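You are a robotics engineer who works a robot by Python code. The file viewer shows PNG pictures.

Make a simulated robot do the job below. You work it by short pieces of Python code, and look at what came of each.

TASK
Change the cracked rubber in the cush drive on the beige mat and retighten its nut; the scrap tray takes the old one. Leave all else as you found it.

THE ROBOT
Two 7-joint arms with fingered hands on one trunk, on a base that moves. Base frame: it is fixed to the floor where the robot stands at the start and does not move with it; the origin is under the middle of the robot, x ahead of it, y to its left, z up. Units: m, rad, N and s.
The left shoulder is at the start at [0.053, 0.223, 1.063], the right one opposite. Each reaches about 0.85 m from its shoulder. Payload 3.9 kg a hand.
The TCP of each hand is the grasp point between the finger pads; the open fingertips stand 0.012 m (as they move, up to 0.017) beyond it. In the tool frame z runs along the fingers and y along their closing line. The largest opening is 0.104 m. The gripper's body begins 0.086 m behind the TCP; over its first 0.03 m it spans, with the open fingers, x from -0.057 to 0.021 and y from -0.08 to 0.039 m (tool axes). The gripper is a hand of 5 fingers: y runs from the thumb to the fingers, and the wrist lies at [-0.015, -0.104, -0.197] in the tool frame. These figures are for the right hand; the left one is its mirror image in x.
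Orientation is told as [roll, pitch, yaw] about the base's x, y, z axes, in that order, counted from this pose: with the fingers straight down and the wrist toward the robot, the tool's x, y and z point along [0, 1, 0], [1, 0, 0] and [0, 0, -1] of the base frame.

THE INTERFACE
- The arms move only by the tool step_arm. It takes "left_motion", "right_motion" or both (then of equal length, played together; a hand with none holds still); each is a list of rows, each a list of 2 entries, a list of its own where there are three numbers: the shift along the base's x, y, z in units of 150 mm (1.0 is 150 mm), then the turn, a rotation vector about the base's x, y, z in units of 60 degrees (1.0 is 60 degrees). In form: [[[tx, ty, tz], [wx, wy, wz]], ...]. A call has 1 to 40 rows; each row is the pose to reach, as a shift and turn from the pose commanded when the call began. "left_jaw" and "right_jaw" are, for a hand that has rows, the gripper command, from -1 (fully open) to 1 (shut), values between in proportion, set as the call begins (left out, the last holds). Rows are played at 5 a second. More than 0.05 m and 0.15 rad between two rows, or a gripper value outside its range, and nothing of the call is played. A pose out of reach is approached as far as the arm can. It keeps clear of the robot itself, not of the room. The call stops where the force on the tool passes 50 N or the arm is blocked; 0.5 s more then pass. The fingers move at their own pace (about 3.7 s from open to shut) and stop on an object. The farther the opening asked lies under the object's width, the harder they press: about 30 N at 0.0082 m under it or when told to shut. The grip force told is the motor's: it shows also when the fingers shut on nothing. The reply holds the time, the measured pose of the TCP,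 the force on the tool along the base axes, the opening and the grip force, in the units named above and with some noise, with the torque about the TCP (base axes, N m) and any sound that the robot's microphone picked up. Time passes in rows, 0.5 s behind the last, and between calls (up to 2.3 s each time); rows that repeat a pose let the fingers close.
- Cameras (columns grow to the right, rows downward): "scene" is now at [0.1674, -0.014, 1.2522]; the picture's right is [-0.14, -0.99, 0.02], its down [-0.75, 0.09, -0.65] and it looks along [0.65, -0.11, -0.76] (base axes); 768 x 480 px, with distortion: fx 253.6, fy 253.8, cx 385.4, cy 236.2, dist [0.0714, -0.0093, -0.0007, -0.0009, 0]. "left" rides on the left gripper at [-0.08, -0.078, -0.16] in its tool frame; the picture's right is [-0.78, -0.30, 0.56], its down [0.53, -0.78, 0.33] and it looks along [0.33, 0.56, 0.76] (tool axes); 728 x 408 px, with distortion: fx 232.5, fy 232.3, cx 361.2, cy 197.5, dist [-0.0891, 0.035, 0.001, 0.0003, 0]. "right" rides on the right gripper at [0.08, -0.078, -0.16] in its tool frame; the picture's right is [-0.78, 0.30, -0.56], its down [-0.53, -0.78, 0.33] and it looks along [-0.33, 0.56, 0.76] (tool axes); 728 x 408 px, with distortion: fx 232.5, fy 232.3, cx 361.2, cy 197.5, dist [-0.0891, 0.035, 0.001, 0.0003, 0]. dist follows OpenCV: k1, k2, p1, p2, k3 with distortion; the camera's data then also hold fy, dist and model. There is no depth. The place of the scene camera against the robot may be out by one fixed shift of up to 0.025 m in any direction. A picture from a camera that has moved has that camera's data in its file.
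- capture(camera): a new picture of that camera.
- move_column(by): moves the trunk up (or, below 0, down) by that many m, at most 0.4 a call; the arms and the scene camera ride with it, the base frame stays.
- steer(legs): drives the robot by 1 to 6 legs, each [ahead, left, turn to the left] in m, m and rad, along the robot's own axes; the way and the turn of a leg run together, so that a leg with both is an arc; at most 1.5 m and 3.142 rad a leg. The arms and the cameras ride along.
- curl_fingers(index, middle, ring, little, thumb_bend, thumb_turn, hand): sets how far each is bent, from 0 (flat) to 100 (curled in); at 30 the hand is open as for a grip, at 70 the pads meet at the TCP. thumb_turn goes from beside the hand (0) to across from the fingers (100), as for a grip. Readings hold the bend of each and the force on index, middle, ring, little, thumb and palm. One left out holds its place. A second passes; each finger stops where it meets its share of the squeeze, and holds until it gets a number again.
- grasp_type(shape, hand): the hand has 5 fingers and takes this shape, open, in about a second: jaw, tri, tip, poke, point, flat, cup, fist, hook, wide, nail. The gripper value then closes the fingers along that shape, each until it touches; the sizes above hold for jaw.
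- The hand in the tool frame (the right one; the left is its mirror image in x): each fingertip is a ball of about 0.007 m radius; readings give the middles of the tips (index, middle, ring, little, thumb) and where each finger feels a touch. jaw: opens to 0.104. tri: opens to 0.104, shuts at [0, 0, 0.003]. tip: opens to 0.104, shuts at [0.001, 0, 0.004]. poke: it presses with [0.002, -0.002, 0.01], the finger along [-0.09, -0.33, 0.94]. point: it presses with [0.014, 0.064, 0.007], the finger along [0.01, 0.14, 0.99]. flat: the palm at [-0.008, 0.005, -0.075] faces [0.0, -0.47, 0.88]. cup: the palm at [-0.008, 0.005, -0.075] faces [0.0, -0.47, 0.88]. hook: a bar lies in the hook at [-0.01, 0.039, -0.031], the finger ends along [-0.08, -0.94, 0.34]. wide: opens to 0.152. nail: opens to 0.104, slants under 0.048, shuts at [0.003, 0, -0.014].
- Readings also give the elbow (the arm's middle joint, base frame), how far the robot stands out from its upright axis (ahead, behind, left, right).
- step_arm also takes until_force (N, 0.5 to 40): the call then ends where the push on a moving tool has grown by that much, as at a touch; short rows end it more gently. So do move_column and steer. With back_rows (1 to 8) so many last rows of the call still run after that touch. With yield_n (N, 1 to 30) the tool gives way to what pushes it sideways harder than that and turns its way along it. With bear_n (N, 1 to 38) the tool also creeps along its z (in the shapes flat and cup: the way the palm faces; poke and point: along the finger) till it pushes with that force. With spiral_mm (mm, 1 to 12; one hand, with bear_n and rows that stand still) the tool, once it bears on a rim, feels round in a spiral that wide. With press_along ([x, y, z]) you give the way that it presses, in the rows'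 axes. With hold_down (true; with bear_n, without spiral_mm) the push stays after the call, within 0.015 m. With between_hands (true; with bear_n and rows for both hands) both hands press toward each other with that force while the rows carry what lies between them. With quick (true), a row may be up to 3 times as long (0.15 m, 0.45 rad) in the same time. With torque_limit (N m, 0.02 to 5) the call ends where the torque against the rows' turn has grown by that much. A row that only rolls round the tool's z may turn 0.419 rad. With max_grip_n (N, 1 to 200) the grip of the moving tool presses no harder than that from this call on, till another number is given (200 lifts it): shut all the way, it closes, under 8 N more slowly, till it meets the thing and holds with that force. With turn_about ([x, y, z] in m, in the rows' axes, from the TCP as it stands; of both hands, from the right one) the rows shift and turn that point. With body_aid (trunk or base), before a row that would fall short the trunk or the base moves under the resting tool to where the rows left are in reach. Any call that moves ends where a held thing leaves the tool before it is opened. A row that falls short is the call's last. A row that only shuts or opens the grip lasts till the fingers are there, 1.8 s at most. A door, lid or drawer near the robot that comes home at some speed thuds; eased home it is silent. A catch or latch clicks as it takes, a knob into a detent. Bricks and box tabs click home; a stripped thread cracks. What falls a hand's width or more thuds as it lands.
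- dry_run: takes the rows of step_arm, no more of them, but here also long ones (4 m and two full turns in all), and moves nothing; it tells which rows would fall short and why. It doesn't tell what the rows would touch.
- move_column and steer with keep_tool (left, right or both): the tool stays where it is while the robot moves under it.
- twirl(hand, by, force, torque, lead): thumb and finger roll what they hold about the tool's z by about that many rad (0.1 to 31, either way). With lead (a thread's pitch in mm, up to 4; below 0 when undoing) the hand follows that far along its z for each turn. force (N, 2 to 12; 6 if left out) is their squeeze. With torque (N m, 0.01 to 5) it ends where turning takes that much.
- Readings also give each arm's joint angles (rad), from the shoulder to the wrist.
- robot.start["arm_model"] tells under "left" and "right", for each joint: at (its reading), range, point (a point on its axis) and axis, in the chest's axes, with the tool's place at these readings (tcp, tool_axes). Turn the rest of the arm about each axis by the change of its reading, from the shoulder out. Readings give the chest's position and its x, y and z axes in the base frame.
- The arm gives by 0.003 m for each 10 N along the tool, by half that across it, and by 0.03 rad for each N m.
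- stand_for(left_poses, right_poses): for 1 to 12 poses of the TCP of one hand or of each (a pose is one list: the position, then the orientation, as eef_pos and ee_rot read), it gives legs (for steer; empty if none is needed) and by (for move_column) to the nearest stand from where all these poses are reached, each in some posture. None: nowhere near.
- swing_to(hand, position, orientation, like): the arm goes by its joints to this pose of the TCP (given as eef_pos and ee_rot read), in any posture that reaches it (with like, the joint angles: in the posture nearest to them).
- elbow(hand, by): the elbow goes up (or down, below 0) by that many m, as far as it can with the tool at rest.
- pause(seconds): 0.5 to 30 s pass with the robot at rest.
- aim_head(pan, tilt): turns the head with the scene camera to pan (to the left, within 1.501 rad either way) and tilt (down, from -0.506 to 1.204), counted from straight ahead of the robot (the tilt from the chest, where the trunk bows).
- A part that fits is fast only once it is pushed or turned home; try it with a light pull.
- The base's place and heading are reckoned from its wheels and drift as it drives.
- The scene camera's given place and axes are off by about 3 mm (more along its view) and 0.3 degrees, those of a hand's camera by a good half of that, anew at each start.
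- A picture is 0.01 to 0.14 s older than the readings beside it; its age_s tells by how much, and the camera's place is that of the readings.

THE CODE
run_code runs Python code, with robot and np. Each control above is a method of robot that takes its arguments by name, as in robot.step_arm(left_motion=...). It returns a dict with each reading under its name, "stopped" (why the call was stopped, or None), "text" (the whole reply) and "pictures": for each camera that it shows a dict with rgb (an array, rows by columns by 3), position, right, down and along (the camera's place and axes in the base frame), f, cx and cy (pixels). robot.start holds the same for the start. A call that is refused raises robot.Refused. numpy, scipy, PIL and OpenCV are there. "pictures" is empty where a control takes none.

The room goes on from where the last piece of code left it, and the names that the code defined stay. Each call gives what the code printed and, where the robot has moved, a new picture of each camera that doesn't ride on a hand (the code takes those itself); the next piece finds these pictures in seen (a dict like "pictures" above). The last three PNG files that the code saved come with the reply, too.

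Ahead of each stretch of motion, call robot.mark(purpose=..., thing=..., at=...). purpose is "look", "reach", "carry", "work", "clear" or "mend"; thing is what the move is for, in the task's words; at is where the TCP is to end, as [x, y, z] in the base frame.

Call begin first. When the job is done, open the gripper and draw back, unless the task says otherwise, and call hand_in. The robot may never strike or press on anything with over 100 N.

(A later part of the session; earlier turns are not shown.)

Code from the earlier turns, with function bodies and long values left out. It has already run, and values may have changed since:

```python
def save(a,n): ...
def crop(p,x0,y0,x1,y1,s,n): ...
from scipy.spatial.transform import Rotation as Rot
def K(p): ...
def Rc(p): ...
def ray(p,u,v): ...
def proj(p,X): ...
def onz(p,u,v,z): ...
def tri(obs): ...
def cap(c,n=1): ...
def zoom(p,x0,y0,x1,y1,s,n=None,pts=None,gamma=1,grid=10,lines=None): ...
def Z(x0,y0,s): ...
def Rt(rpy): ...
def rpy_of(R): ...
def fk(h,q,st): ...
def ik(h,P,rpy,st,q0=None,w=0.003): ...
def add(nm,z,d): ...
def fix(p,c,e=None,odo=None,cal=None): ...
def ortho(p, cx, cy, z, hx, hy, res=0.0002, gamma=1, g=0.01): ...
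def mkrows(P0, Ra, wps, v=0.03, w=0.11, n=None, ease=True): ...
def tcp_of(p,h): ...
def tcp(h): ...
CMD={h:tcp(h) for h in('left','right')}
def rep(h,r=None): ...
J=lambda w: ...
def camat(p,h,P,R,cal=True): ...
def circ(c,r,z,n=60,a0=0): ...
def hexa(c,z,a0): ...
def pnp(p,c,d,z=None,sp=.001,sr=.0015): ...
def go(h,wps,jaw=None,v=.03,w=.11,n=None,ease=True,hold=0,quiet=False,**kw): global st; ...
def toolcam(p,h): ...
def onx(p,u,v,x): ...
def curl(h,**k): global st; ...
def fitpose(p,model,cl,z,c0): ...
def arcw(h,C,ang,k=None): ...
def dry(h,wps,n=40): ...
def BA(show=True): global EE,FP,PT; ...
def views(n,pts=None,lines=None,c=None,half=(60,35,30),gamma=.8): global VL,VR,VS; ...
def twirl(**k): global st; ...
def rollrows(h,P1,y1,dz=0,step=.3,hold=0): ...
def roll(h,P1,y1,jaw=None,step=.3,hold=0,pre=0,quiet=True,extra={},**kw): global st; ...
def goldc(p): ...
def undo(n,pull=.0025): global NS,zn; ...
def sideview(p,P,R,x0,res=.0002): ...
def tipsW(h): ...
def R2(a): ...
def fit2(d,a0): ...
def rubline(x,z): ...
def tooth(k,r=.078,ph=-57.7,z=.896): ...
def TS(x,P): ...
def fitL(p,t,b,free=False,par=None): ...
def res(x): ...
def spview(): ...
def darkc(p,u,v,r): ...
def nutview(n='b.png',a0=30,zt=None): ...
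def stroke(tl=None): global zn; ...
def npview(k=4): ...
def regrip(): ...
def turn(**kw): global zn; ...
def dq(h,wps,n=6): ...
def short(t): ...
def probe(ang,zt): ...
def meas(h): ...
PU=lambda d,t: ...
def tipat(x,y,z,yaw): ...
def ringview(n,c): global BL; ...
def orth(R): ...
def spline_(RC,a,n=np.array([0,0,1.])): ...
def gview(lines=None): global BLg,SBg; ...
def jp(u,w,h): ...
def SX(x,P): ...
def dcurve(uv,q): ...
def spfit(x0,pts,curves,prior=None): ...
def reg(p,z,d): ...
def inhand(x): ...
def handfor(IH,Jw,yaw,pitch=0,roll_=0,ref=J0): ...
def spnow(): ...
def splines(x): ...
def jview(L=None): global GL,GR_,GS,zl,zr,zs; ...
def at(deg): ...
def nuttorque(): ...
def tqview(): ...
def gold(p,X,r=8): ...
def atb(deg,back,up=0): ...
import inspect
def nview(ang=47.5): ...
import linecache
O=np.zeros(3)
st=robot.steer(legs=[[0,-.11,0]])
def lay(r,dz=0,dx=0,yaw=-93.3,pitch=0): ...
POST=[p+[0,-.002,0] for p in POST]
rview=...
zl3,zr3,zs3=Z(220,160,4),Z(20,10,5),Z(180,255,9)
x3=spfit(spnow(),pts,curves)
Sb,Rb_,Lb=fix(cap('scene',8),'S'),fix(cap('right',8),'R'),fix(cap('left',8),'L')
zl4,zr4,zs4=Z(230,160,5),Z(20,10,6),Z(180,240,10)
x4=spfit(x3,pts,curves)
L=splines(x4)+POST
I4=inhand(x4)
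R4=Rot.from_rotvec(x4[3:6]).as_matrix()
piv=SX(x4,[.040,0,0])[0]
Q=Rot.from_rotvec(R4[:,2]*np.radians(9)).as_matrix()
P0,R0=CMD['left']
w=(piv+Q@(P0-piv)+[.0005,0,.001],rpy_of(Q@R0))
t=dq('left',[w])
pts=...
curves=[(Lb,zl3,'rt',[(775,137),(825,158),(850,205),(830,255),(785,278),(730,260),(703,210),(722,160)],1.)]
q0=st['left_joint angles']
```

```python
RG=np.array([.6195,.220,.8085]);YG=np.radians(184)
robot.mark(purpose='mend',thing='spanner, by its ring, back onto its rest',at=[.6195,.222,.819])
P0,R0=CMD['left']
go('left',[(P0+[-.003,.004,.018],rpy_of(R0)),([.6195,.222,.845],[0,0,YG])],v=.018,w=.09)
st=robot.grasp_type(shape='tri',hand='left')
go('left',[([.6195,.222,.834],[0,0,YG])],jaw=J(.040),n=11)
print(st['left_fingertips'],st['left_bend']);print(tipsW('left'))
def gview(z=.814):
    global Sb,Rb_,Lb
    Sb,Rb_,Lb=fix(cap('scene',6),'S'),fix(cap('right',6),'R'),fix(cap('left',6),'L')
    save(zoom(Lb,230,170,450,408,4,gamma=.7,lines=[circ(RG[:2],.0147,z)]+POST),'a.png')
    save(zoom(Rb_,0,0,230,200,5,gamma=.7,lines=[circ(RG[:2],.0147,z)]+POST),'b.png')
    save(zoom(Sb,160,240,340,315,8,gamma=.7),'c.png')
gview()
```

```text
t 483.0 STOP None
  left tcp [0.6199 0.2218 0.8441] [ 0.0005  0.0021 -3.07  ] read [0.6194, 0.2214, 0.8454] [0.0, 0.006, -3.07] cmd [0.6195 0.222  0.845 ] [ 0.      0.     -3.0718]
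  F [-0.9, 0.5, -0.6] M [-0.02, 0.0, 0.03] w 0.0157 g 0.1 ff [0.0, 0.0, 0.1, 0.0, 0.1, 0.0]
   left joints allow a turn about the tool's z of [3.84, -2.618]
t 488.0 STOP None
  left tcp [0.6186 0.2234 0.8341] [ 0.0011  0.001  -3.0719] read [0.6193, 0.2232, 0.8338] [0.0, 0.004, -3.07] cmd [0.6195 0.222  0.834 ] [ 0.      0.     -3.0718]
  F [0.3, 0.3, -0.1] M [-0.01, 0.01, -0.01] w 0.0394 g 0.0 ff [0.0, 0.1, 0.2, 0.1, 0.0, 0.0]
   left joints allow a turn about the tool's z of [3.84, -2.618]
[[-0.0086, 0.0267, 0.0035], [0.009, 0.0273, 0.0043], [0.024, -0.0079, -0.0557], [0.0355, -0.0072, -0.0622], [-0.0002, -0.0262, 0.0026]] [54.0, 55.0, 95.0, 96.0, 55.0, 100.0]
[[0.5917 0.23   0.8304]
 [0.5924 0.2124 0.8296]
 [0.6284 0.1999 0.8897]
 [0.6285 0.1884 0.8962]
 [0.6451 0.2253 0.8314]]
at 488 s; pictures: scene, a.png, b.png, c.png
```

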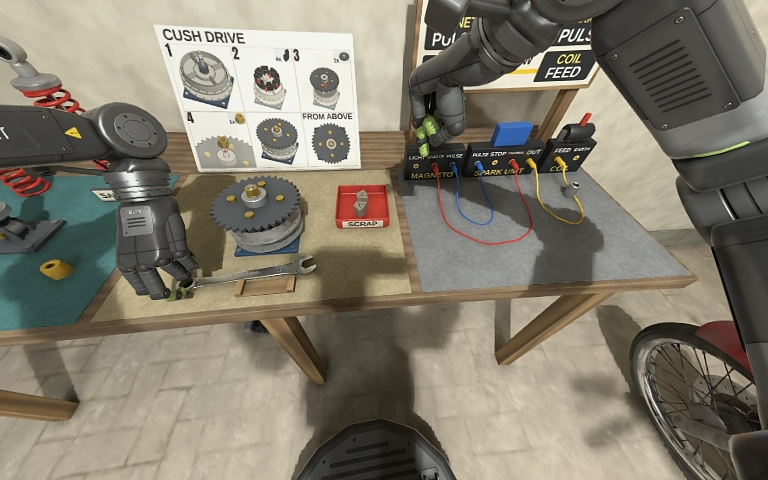

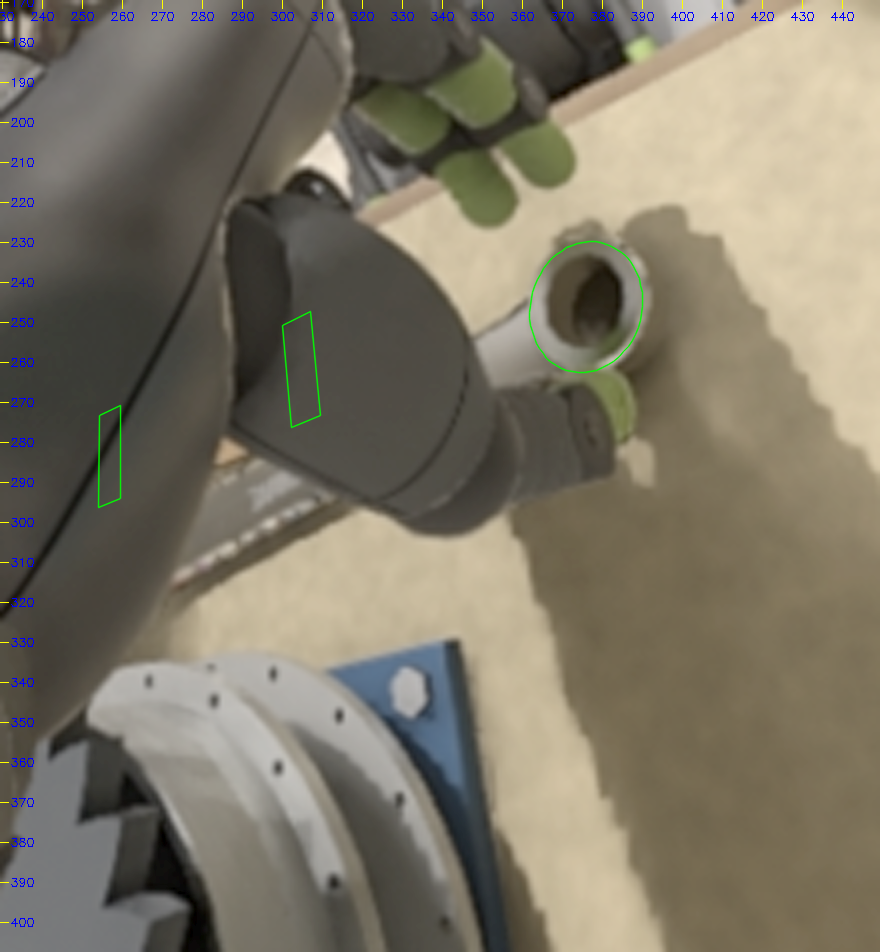

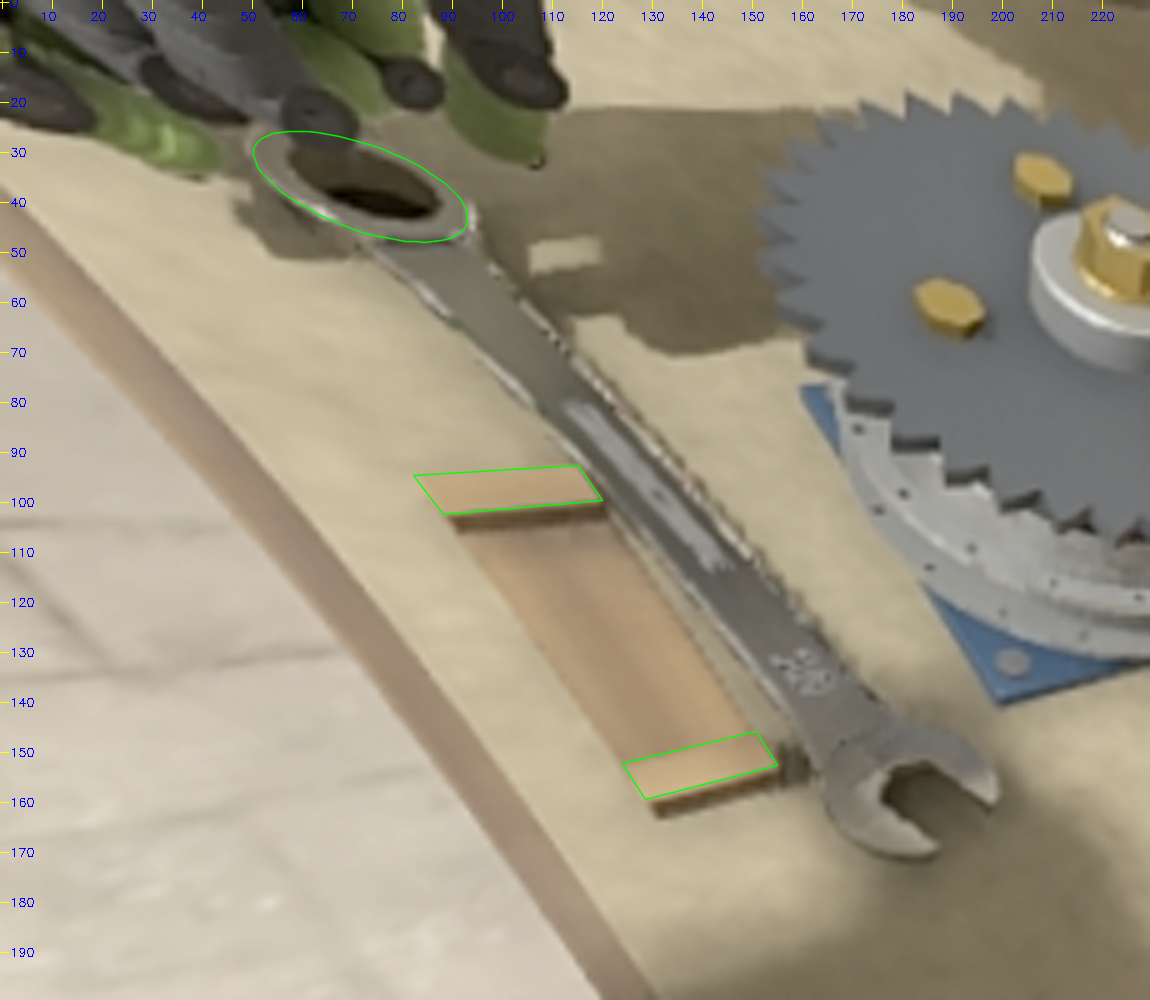

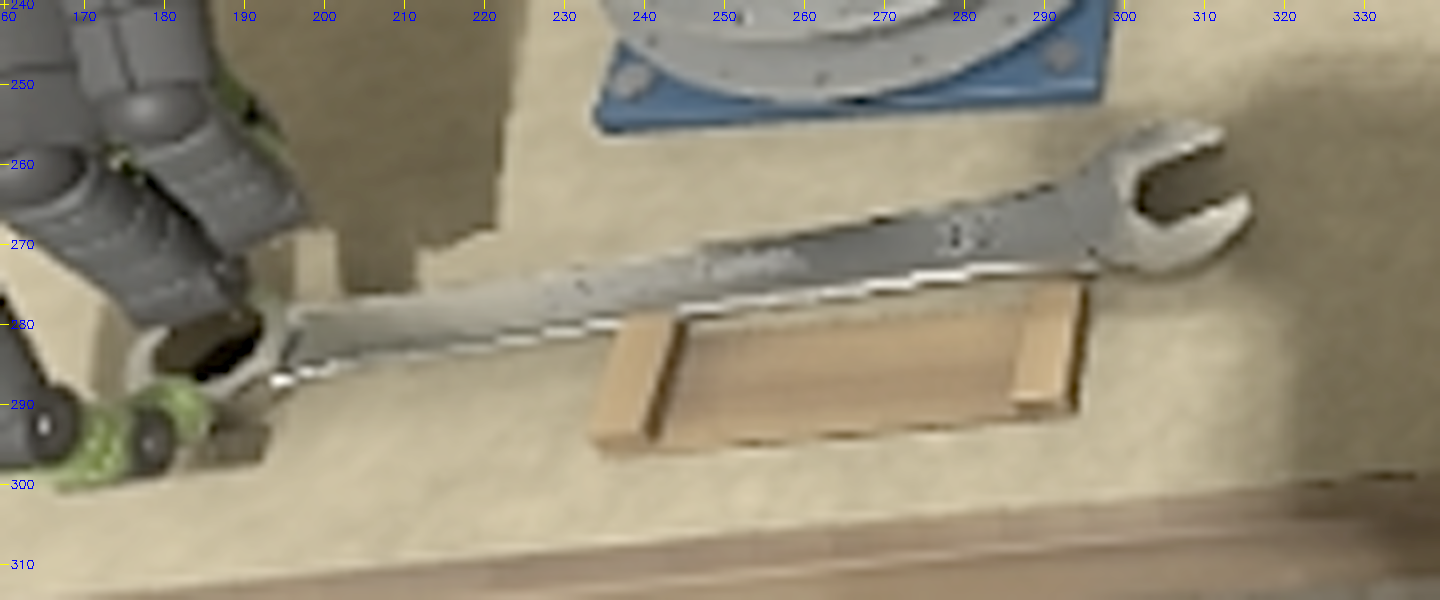

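```python
RGp=[0,-.025,YG]
go('left',[([.6205,.219,.828],RGp),([.6205,.219,.8138],RGp)],n=7,until_force=4)
if st['stopped']: CMD['left']=(np.r_[.6205,.219,CMD['left'][0][2]+.0005],Rt(RGp))
go('left',[(CMD['left'][0],RGp)],jaw=1,max_grip_n=14,n=1,hold=4)
print(st['left_fingertips'],st['left_bend']);print(tipsW('left'));gview()
```

```text
t 490.0 STOP None
  left tcp [0.6203 0.2197 0.8145] [-0.0035 -0.0184 -3.0699] read [0.6208, 0.2184, 0.8143] [-0.002, -0.016, -3.068] cmd [0.6205 0.219  0.8138] [ 0.     -0.025  -3.0718]
  F [0.1, 0.3, 3.0] M [0.07, -0.11, 0.0] w 0.04 g 0.0 ff [0.1, 0.0, 0.0, 0.0, 3.2, 0.0]
   left_touch [None, None, None, None, [-0.0037, -0.0309, 0.0123]]
   left joints allow a turn about the tool's z of [3.665, -2.618]
t 492.5 STOP None
  left tcp [0.622  0.2177 0.8138] [-0.0015 -0.0141 -3.0672] read [0.6213, 0.2176, 0.814] [-0.002, -0.014, -3.067] cmd [0.6205 0.219  0.8138] [ 0.     -0.025  -3.0718]
  F [2.0, -0.8, 2.4] M [0.01, -0.12, 0.05] w 0.0195 g 14.1 ff [6.8, 6.1, 0.0, 0.0, 16.4, 0.0]
   left_mean force [1.86, 0.02, 3.58]
   left_touch [[-0.0092, 0.0087, 0.0042], [0.0073, 0.0087, 0.0042], None, None, [-0.0023, -0.0198, 0.0049]]
   right_mean force [0.12, 0.0, -0.04]
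   left joints allow a turn about the tool's z of [3.665, -2.618]
[[-0.009, 0.0143, 0.0038], [0.0085, 0.0116, 0.0026], [0.0249, -0.0067, -0.0635], [0.0378, -0.0064, -0.0705], [-0.001, -0.023, 0.0032]] [65.0, 67.0, 100.0, 100.0, 59.0, 100.0]
[[0.6067 0.2256 0.8103]
 [0.6107 0.2083 0.8114]
 [0.6311 0.1933 0.8773]
 [0.6318 0.1804 0.8842]
 [0.6445 0.2204 0.8104]]
at 493 s; pictures: scene, a.png, b.png, c.png
```

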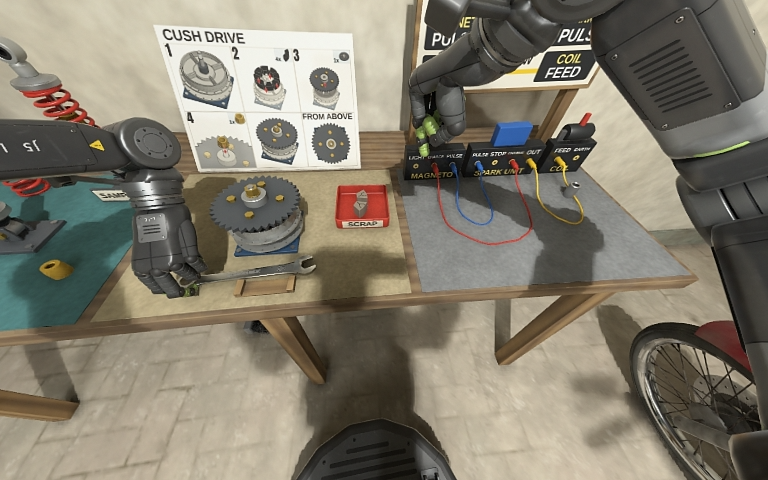

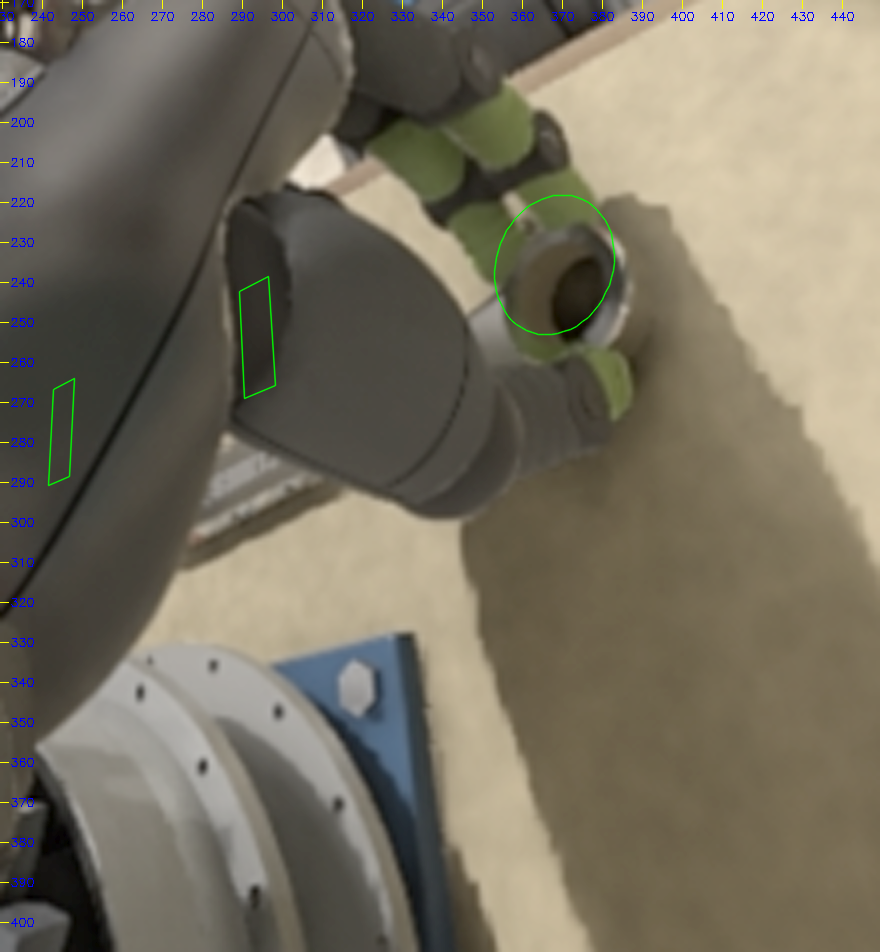

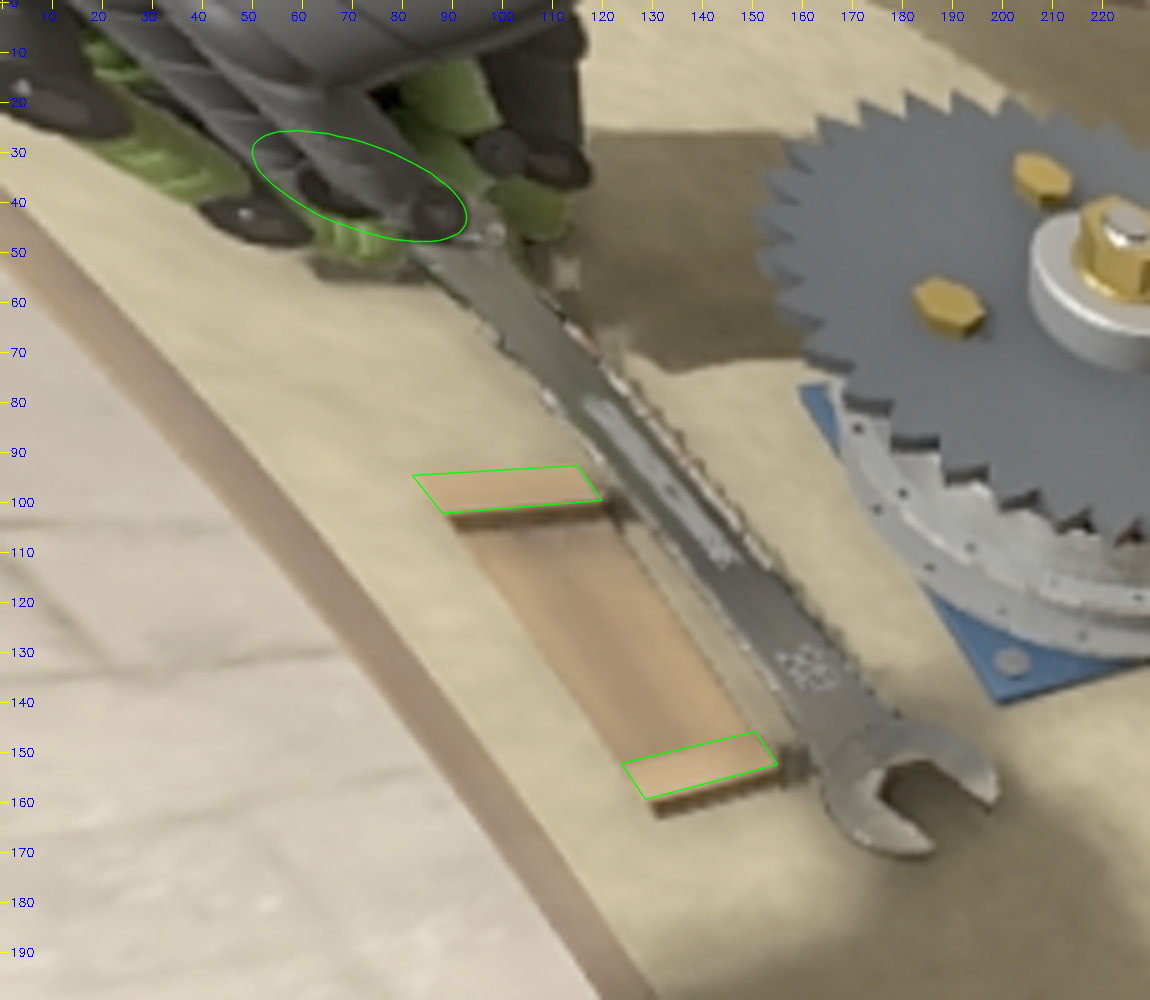

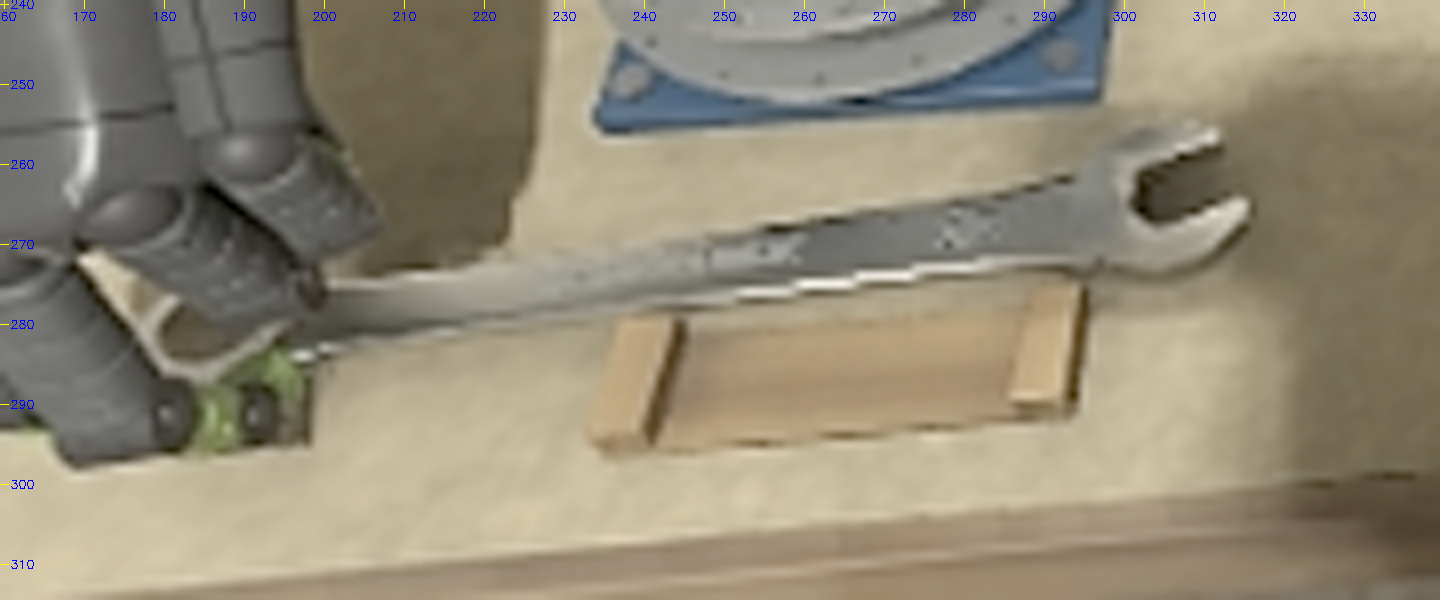

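```python
x6=np.r_[.6258,.2198,.8085,Rot.from_euler('ZYX',[-87.8,.6,0],degrees=True).as_rotvec()]
P,R=CMD['left'];Rs=Rot.from_rotvec(x6[3:]).as_matrix();IR=(R.T@(x6[:3]-[.0008,-.0006,.0003]-P),R.T@Rs);IH2=IR
rg=lambda P,yaw,pitch:handfor(IR,P,yaw,pitch,0,ref=O)
W_=[rg([.625,.214,.822],-87.8,4.2),rg([.622,.204,.832],-86.8,6.9),rg([.605,.199,.832],-81.8,6.9),rg([.586,.197,.829],-76.2,6.1)]
t=dq('left',W_+[rg([.586,.197,.813],-76.2,-4),rg([.603,.198,.813],-93,-4)],n=20);print(t)
if t.startswith('every'):
    robot.mark(purpose='mend',thing='spanner back onto its rest',at=[float(v) for v in rg([.603,.198,.8173],-93,0)[0]])
    go('left',W_[:2],n=8,hold=1,until_force=8)
    print(st['left_fingertips']);RG=np.array([.622,.204,.832]);gview(.8375)
    print(sp:=np.r_[meas('left')[0]+meas('left')[1]@IR[0]])
    def xnow(): P,R=meas('left');return np.r_[P+R@IR[0],Rot.from_matrix(R@IR[1]).as_rotvec()]
    def gview():
        global Sb,Rb_,Lb
        Sb,Rb_,Lb=fix(cap('scene',6),'S'),fix(cap('right',6),'R'),fix(cap('left',6),'L');L=splines(xnow())+POST
        save(zoom(Lb,230,170,450,350,4,gamma=.7,lines=L),'a.png')
        save(zoom(Rb_,0,0,240,230,4,gamma=.7,lines=L),'b.png')
        save(zoom(Sb,160,240,340,315,8,gamma=.7,lines=L),'c.png')
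    gview()
```

```text
every row is in reach
left fingertips at the last pose, as now bent (base frame): [[0.585, 0.206, 0.814], [0.587, 0.188, 0.816], [0.607, 0.177, 0.884], [0.606, 0.166, 0.891], [0.622, 0.197, 0.814]]
t 494.6 STOP None
  left tcp [0.6169 0.2019 0.839 ] [-0.1081 -0.0286 -3.0548] read [0.6192, 0.2017, 0.8377] [-0.108, -0.027, -3.054] cmd [0.6176 0.2019 0.8374] [-0.1099 -0.0214 -3.0518]
  F [0.1, 0.0, 0.3] M [-0.03, -0.03, 0.06] w 0.0183 g 14.0 ff [7.2, 7.3, 0.1, 0.0, 13.4, 0.0]
   left_touch [[-0.0091, 0.0099, 0.0046], [0.007, 0.0093, 0.0044], None, None, [-0.0007, -0.0175, 0.0042]]
   left joints allow a turn about the tool's z of [0.349, -2.269]
[[-0.009, 0.0143, 0.0038], [0.0085, 0.0132, 0.0035], [0.0265, -0.0042, -0.0662], [0.0374, -0.0057, -0.0706], [0.0, -0.0217, 0.0032]]
[0.6224 0.2039 0.8329]
at 495 s; pictures: scene, a.png, b.png, c.png
```

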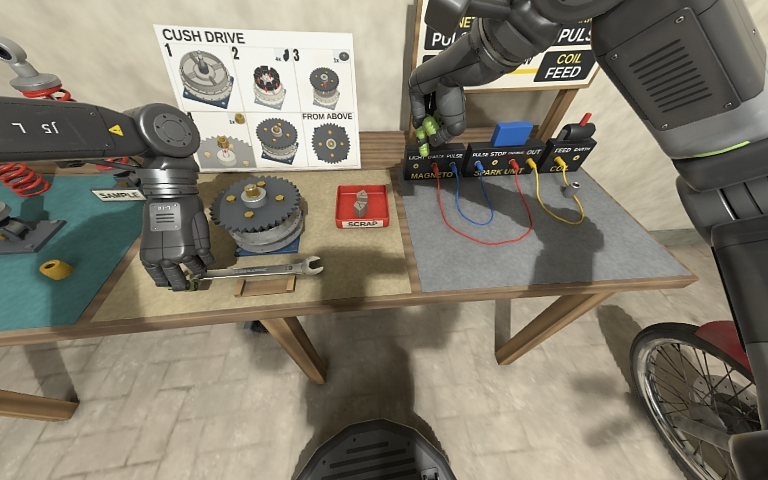

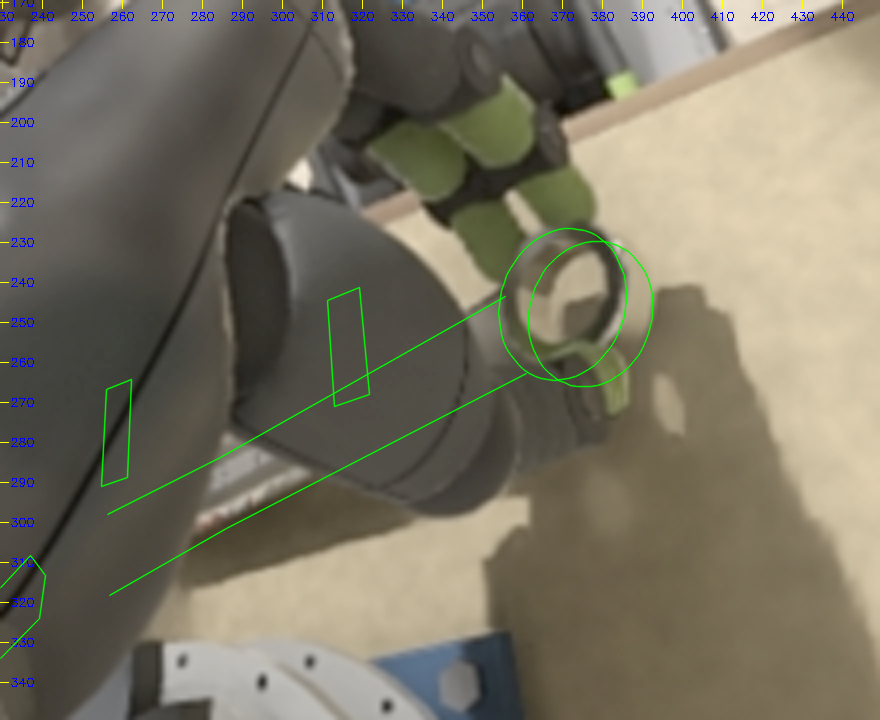

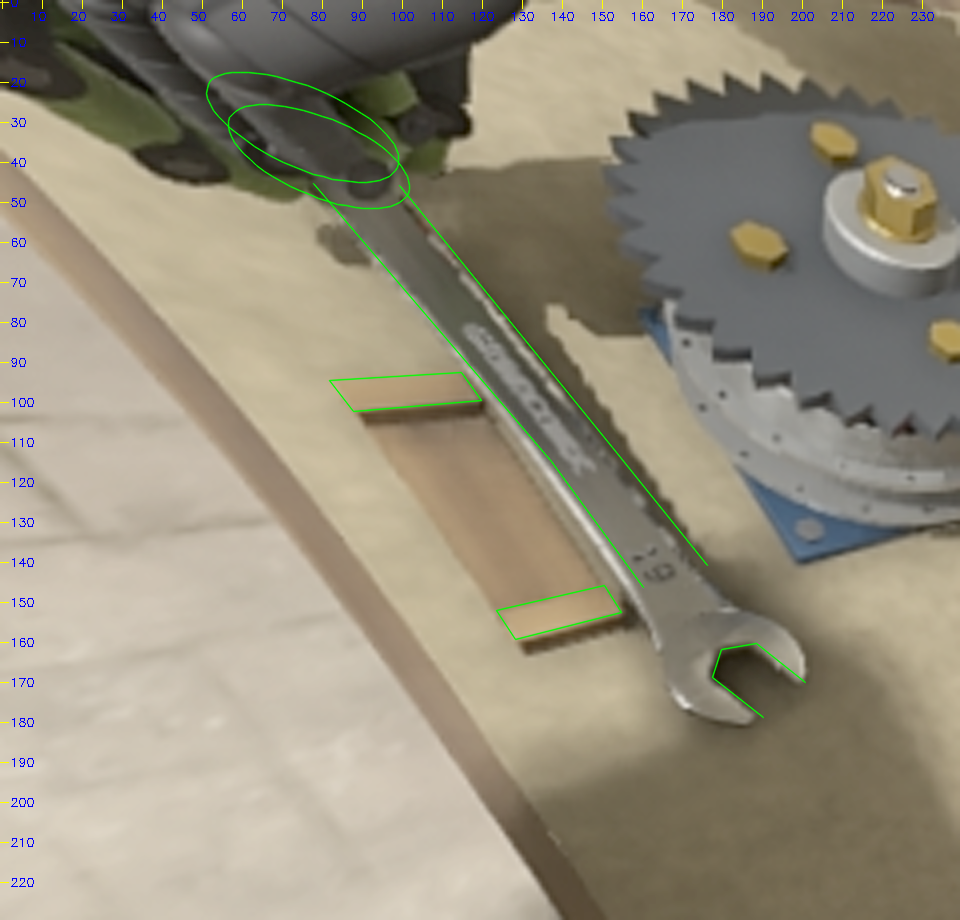

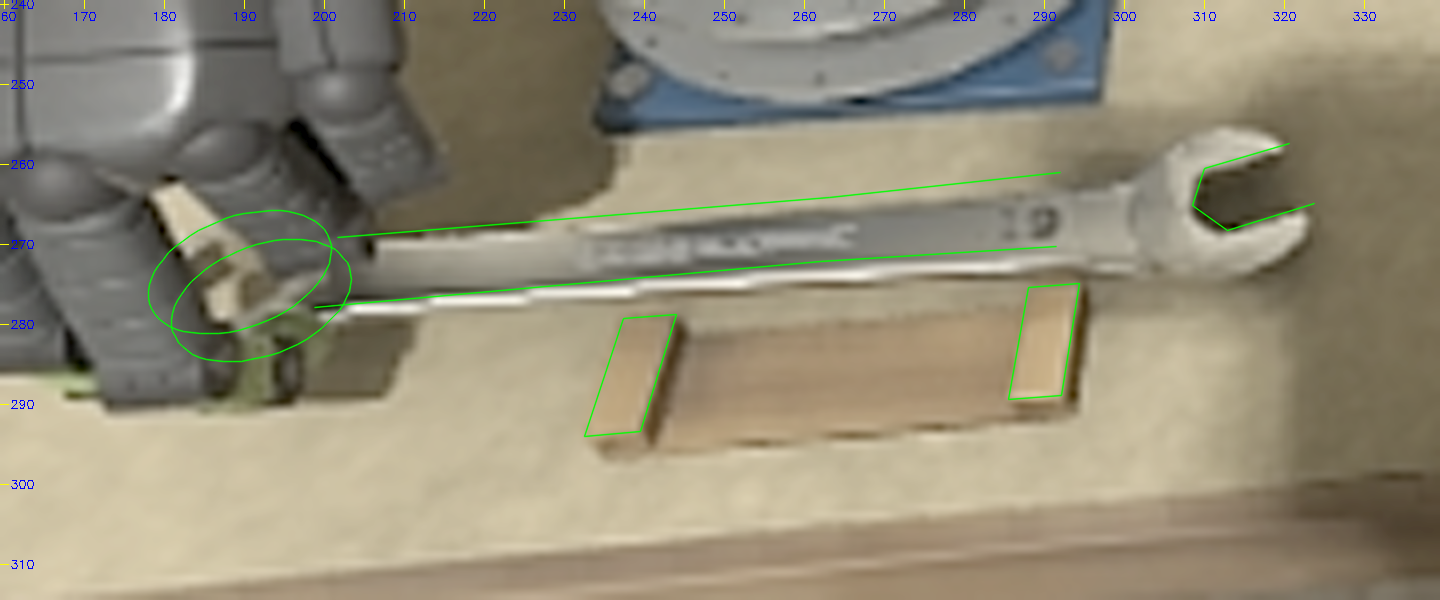

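```python
go('left',[rg([.605,.200,.832],-82.1,6.9),rg([.589,.1975,.829],-77.5,6.1),rg([.588,.197,.8225],-77.3,4.5),rg([.588,.197,.8135],-77.3,-4)],n=14,hold=2,until_force=8)
print(st['left_fingertips']);print(xnow()[:3]);gview()
```

```text
t 498.1 STOP None
  left tcp [0.5837 0.1954 0.8206] [ 0.0819 -0.0291 -2.8924] read [0.5841, 0.195, 0.8191] [0.083, -0.029, -2.888] cmd [0.5837 0.1952 0.8192] [ 0.0803 -0.0274 -2.8906]
  F [-0.4, 0.3, 1.6] M [-0.04, 0.01, 0.04] w 0.0178 g 13.9 ff [7.4, 7.4, 0.0, 0.0, 14.2, 0.1]
   left_mean force [1.12, 0.86, 1.98]
   left_touch [[-0.0092, 0.01, 0.0038], [0.0063, 0.0081, 0.0055], None, None, [-0.0009, -0.0171, 0.0035]]
   right_mean force [0.18, -0.31, 0.05]
   left joints allow a turn about the tool's z of [4.014, -2.443]
[[-0.0098, 0.0141, 0.0037], [0.009, 0.0124, 0.004], [0.0265, -0.0042, -0.0662], [0.0374, -0.0057, -0.0706], [-0.0015, -0.0224, 0.003]]
[0.5882 0.197  0.8142]
at 498 s; pictures: scene, a.png, b.png, c.png
```

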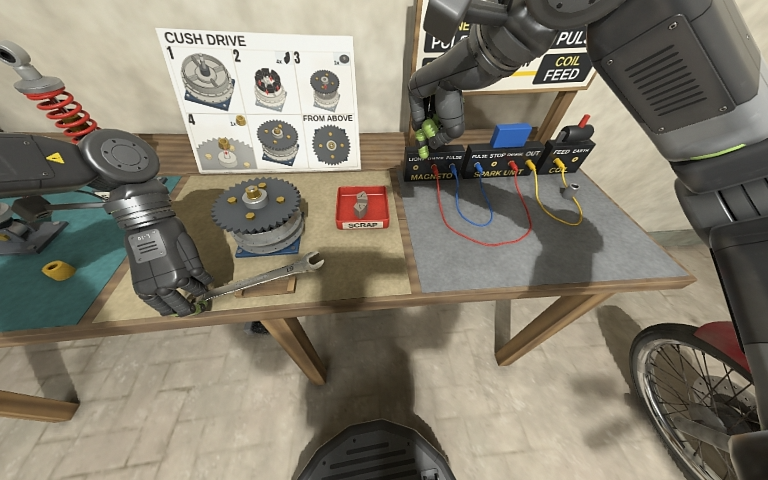

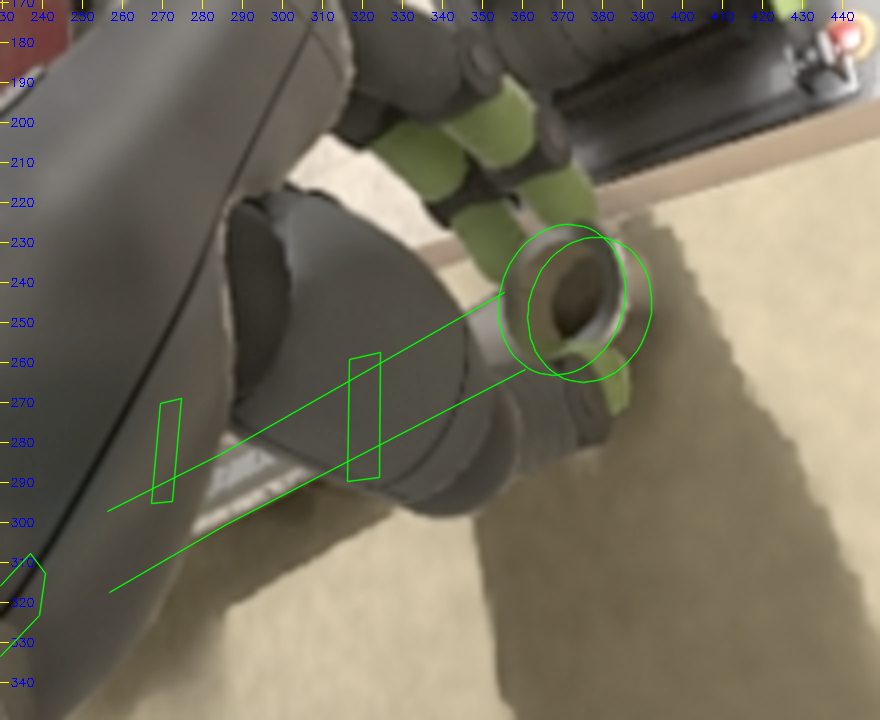

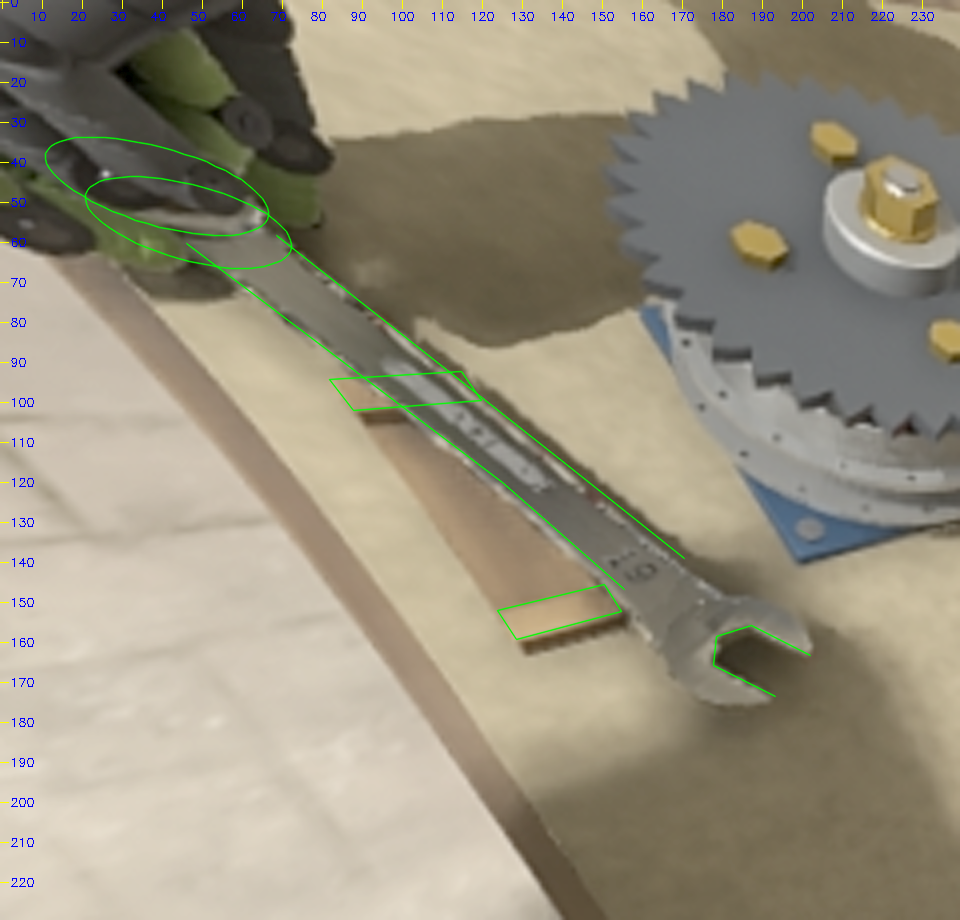

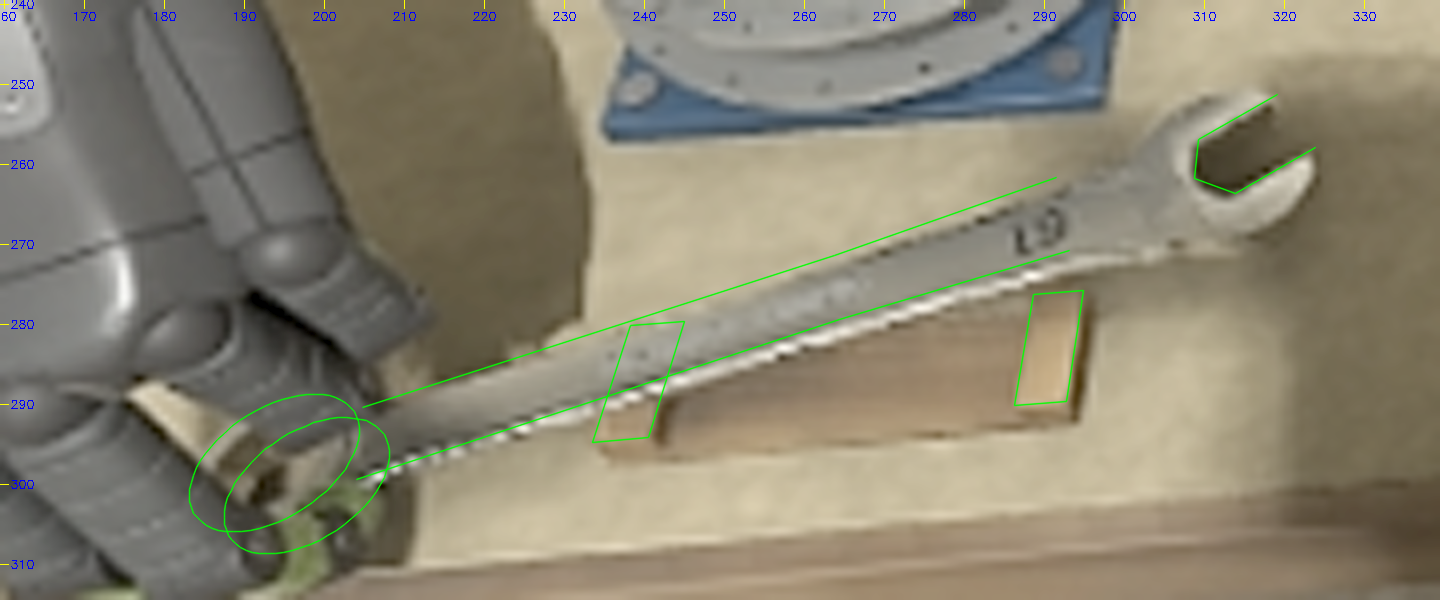

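```python
go('left',[rg([.596,.1982,.813],-85.1,-4),rg([.6038,.1982,.813],-93,-4)],n=8,until_force=8,quiet=True)
if not st['stopped']: go('left',[rg([.6038,.198,.8168],-93,0)],n=4,hold=2,until_force=8)
else: rep('left')
print(st['left_fingertips']);print(xnow()[:3]);gview()
```

```text
t 501.6 STOP None
  left tcp [0.5984 0.1969 0.8235] [ 0.0084 -0.0283  3.119 ] read [0.5996, 0.1961, 0.8224] [0.01, -0.026, 3.122] cmd [0.5992 0.1971 0.8224] [ 0.0105 -0.0253  3.1204]
  F [0.2, 0.0, 1.3] M [-0.04, -0.01, -0.02] w 0.0182 g 14.5 ff [8.8, 7.9, 0.1, 0.0, 15.1, 0.0]
   left_mean force [0.14, -0.33, 1.4]
   left_touch [[-0.0091, 0.0077, 0.0038], [0.0065, 0.0091, 0.0036], None, None, [-0.0003, -0.0165, 0.0033]]
   right_mean force [0.38, -0.31, -0.14]
   left joints allow a turn about the tool's z of [3.665, -2.618]
[[-0.0093, 0.0151, 0.004], [0.0091, 0.0127, 0.0045], [0.0265, -0.0042, -0.0662], [0.0374, -0.0057, -0.0706], [0.0009, -0.0215, 0.0023]]
[0.6036 0.1975 0.8174]
at 502 s; pictures: scene, a.png, b.png, c.png
```

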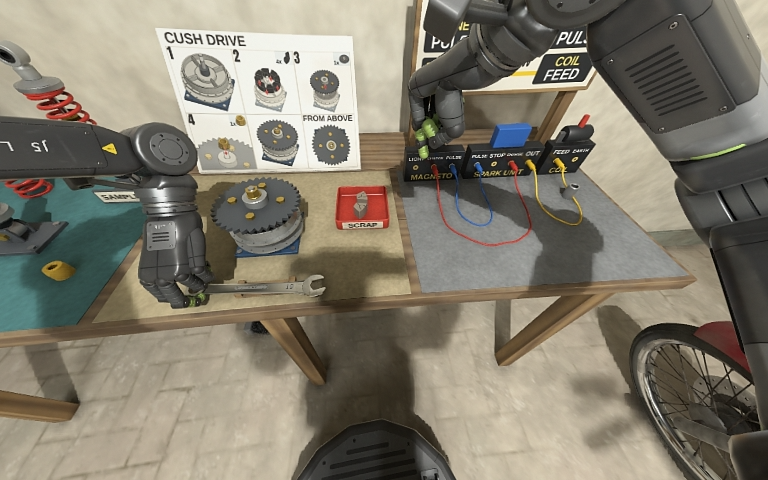

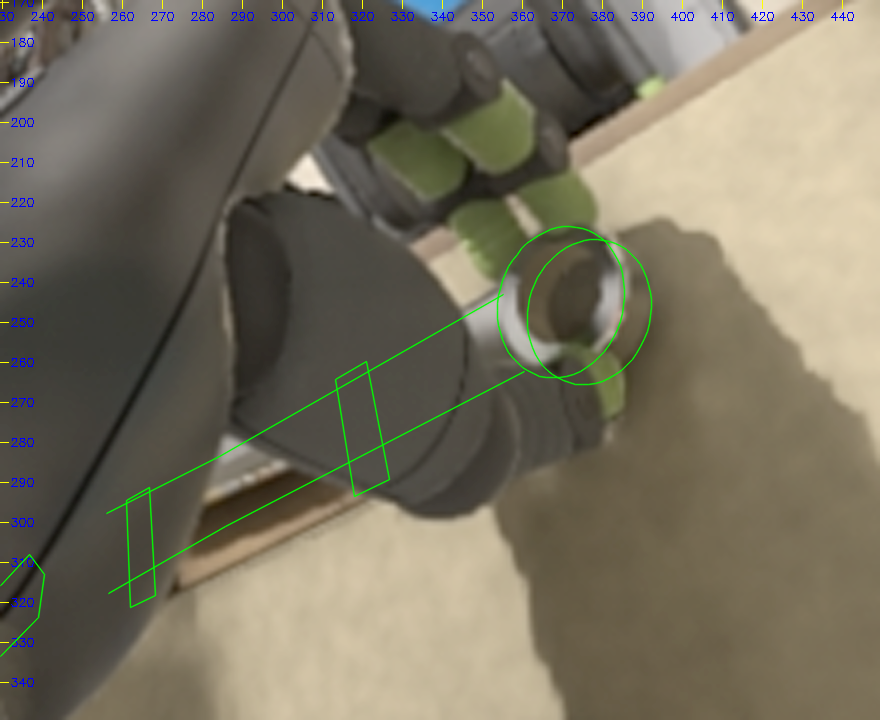

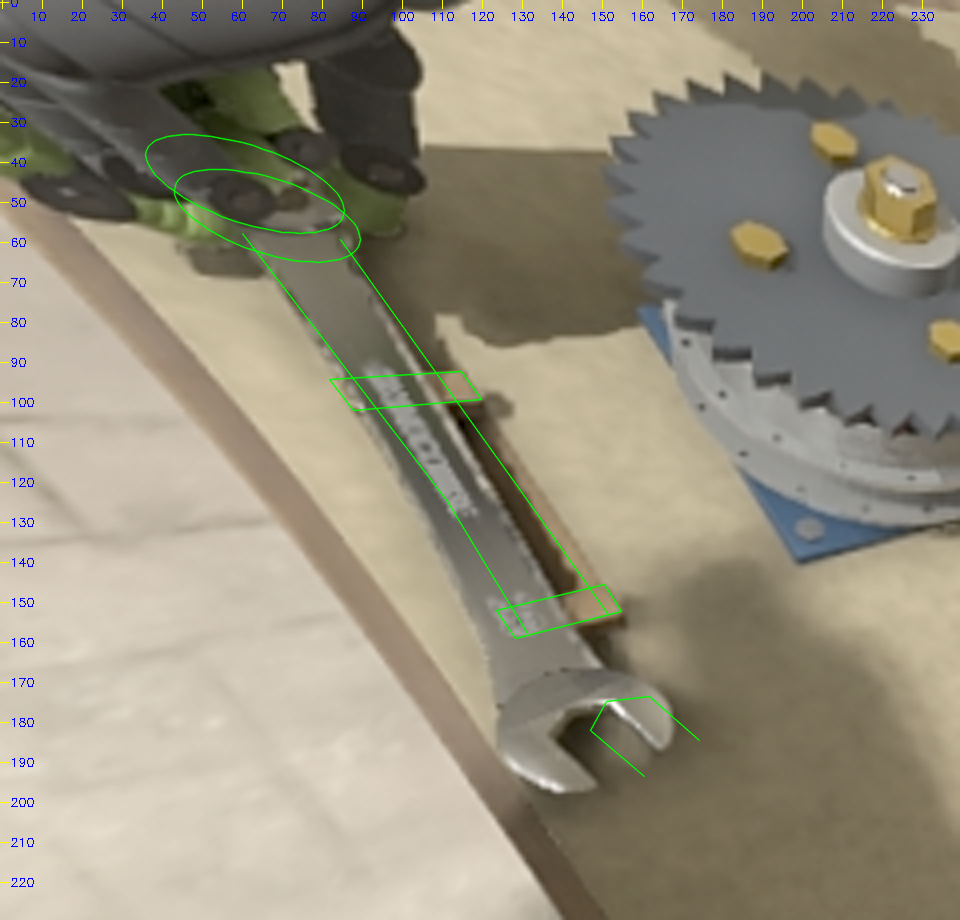

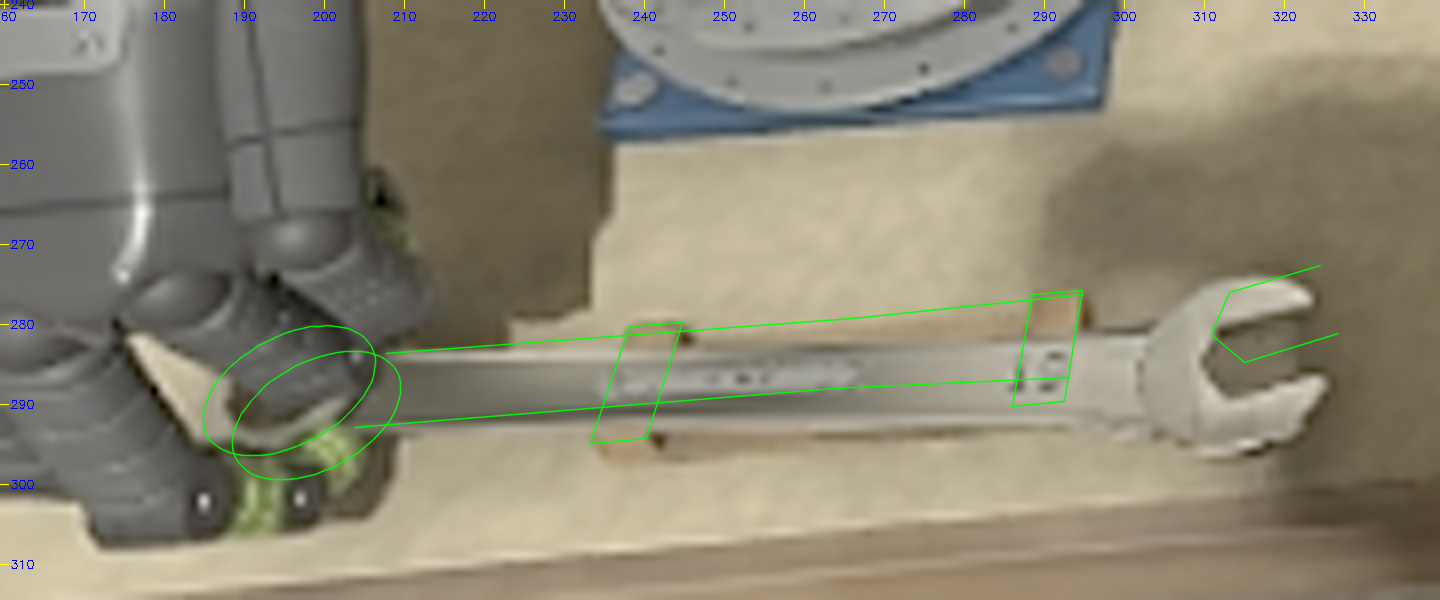

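```python
go('left',[rg([.6025,.198,.8155],-91.5,-1.2),rg([.6005,.198,.8155],-89.7,-1.2),rg([.6005,.198,.8173],-89.7,0)],n=6,hold=2,until_force=8)
print(xnow()[:3]);gview()
save(np.vstack([ortho(p,.60,.10,.82,.035,.14,.0003,.7,.02) for p in (Rb_,Sb)]),'a.png')
```

```text
t 503.4 STOP None
  left tcp [0.5951 0.1979 0.8234] [ 0.0132 -0.0253 -3.1079] read [0.5955, 0.1971, 0.8234] [0.011, -0.025, -3.107] cmd [0.596  0.1968 0.8229] [ 0.0105 -0.0253 -3.1052]
  F [-0.8, -0.9, 2.0] M [0.0, 0.0, -0.01] w 0.0182 g 14.3 ff [9.2, 7.6, 0.0, 0.1, 14.5, 0.0]
   left_mean force [-0.49, -0.91, 1.1]
   left_touch [[-0.0084, 0.0085, 0.004], [0.0073, 0.0095, 0.0038], None, None, [0.0, -0.0182, 0.0019]]
   right_mean force [-0.04, 0.24, 0.51]
   left joints allow a turn about the tool's z of [3.84, -2.443]
[0.5999 0.1987 0.8178]
at 503 s; pictures: scene, b.png, c.png, a.png
```

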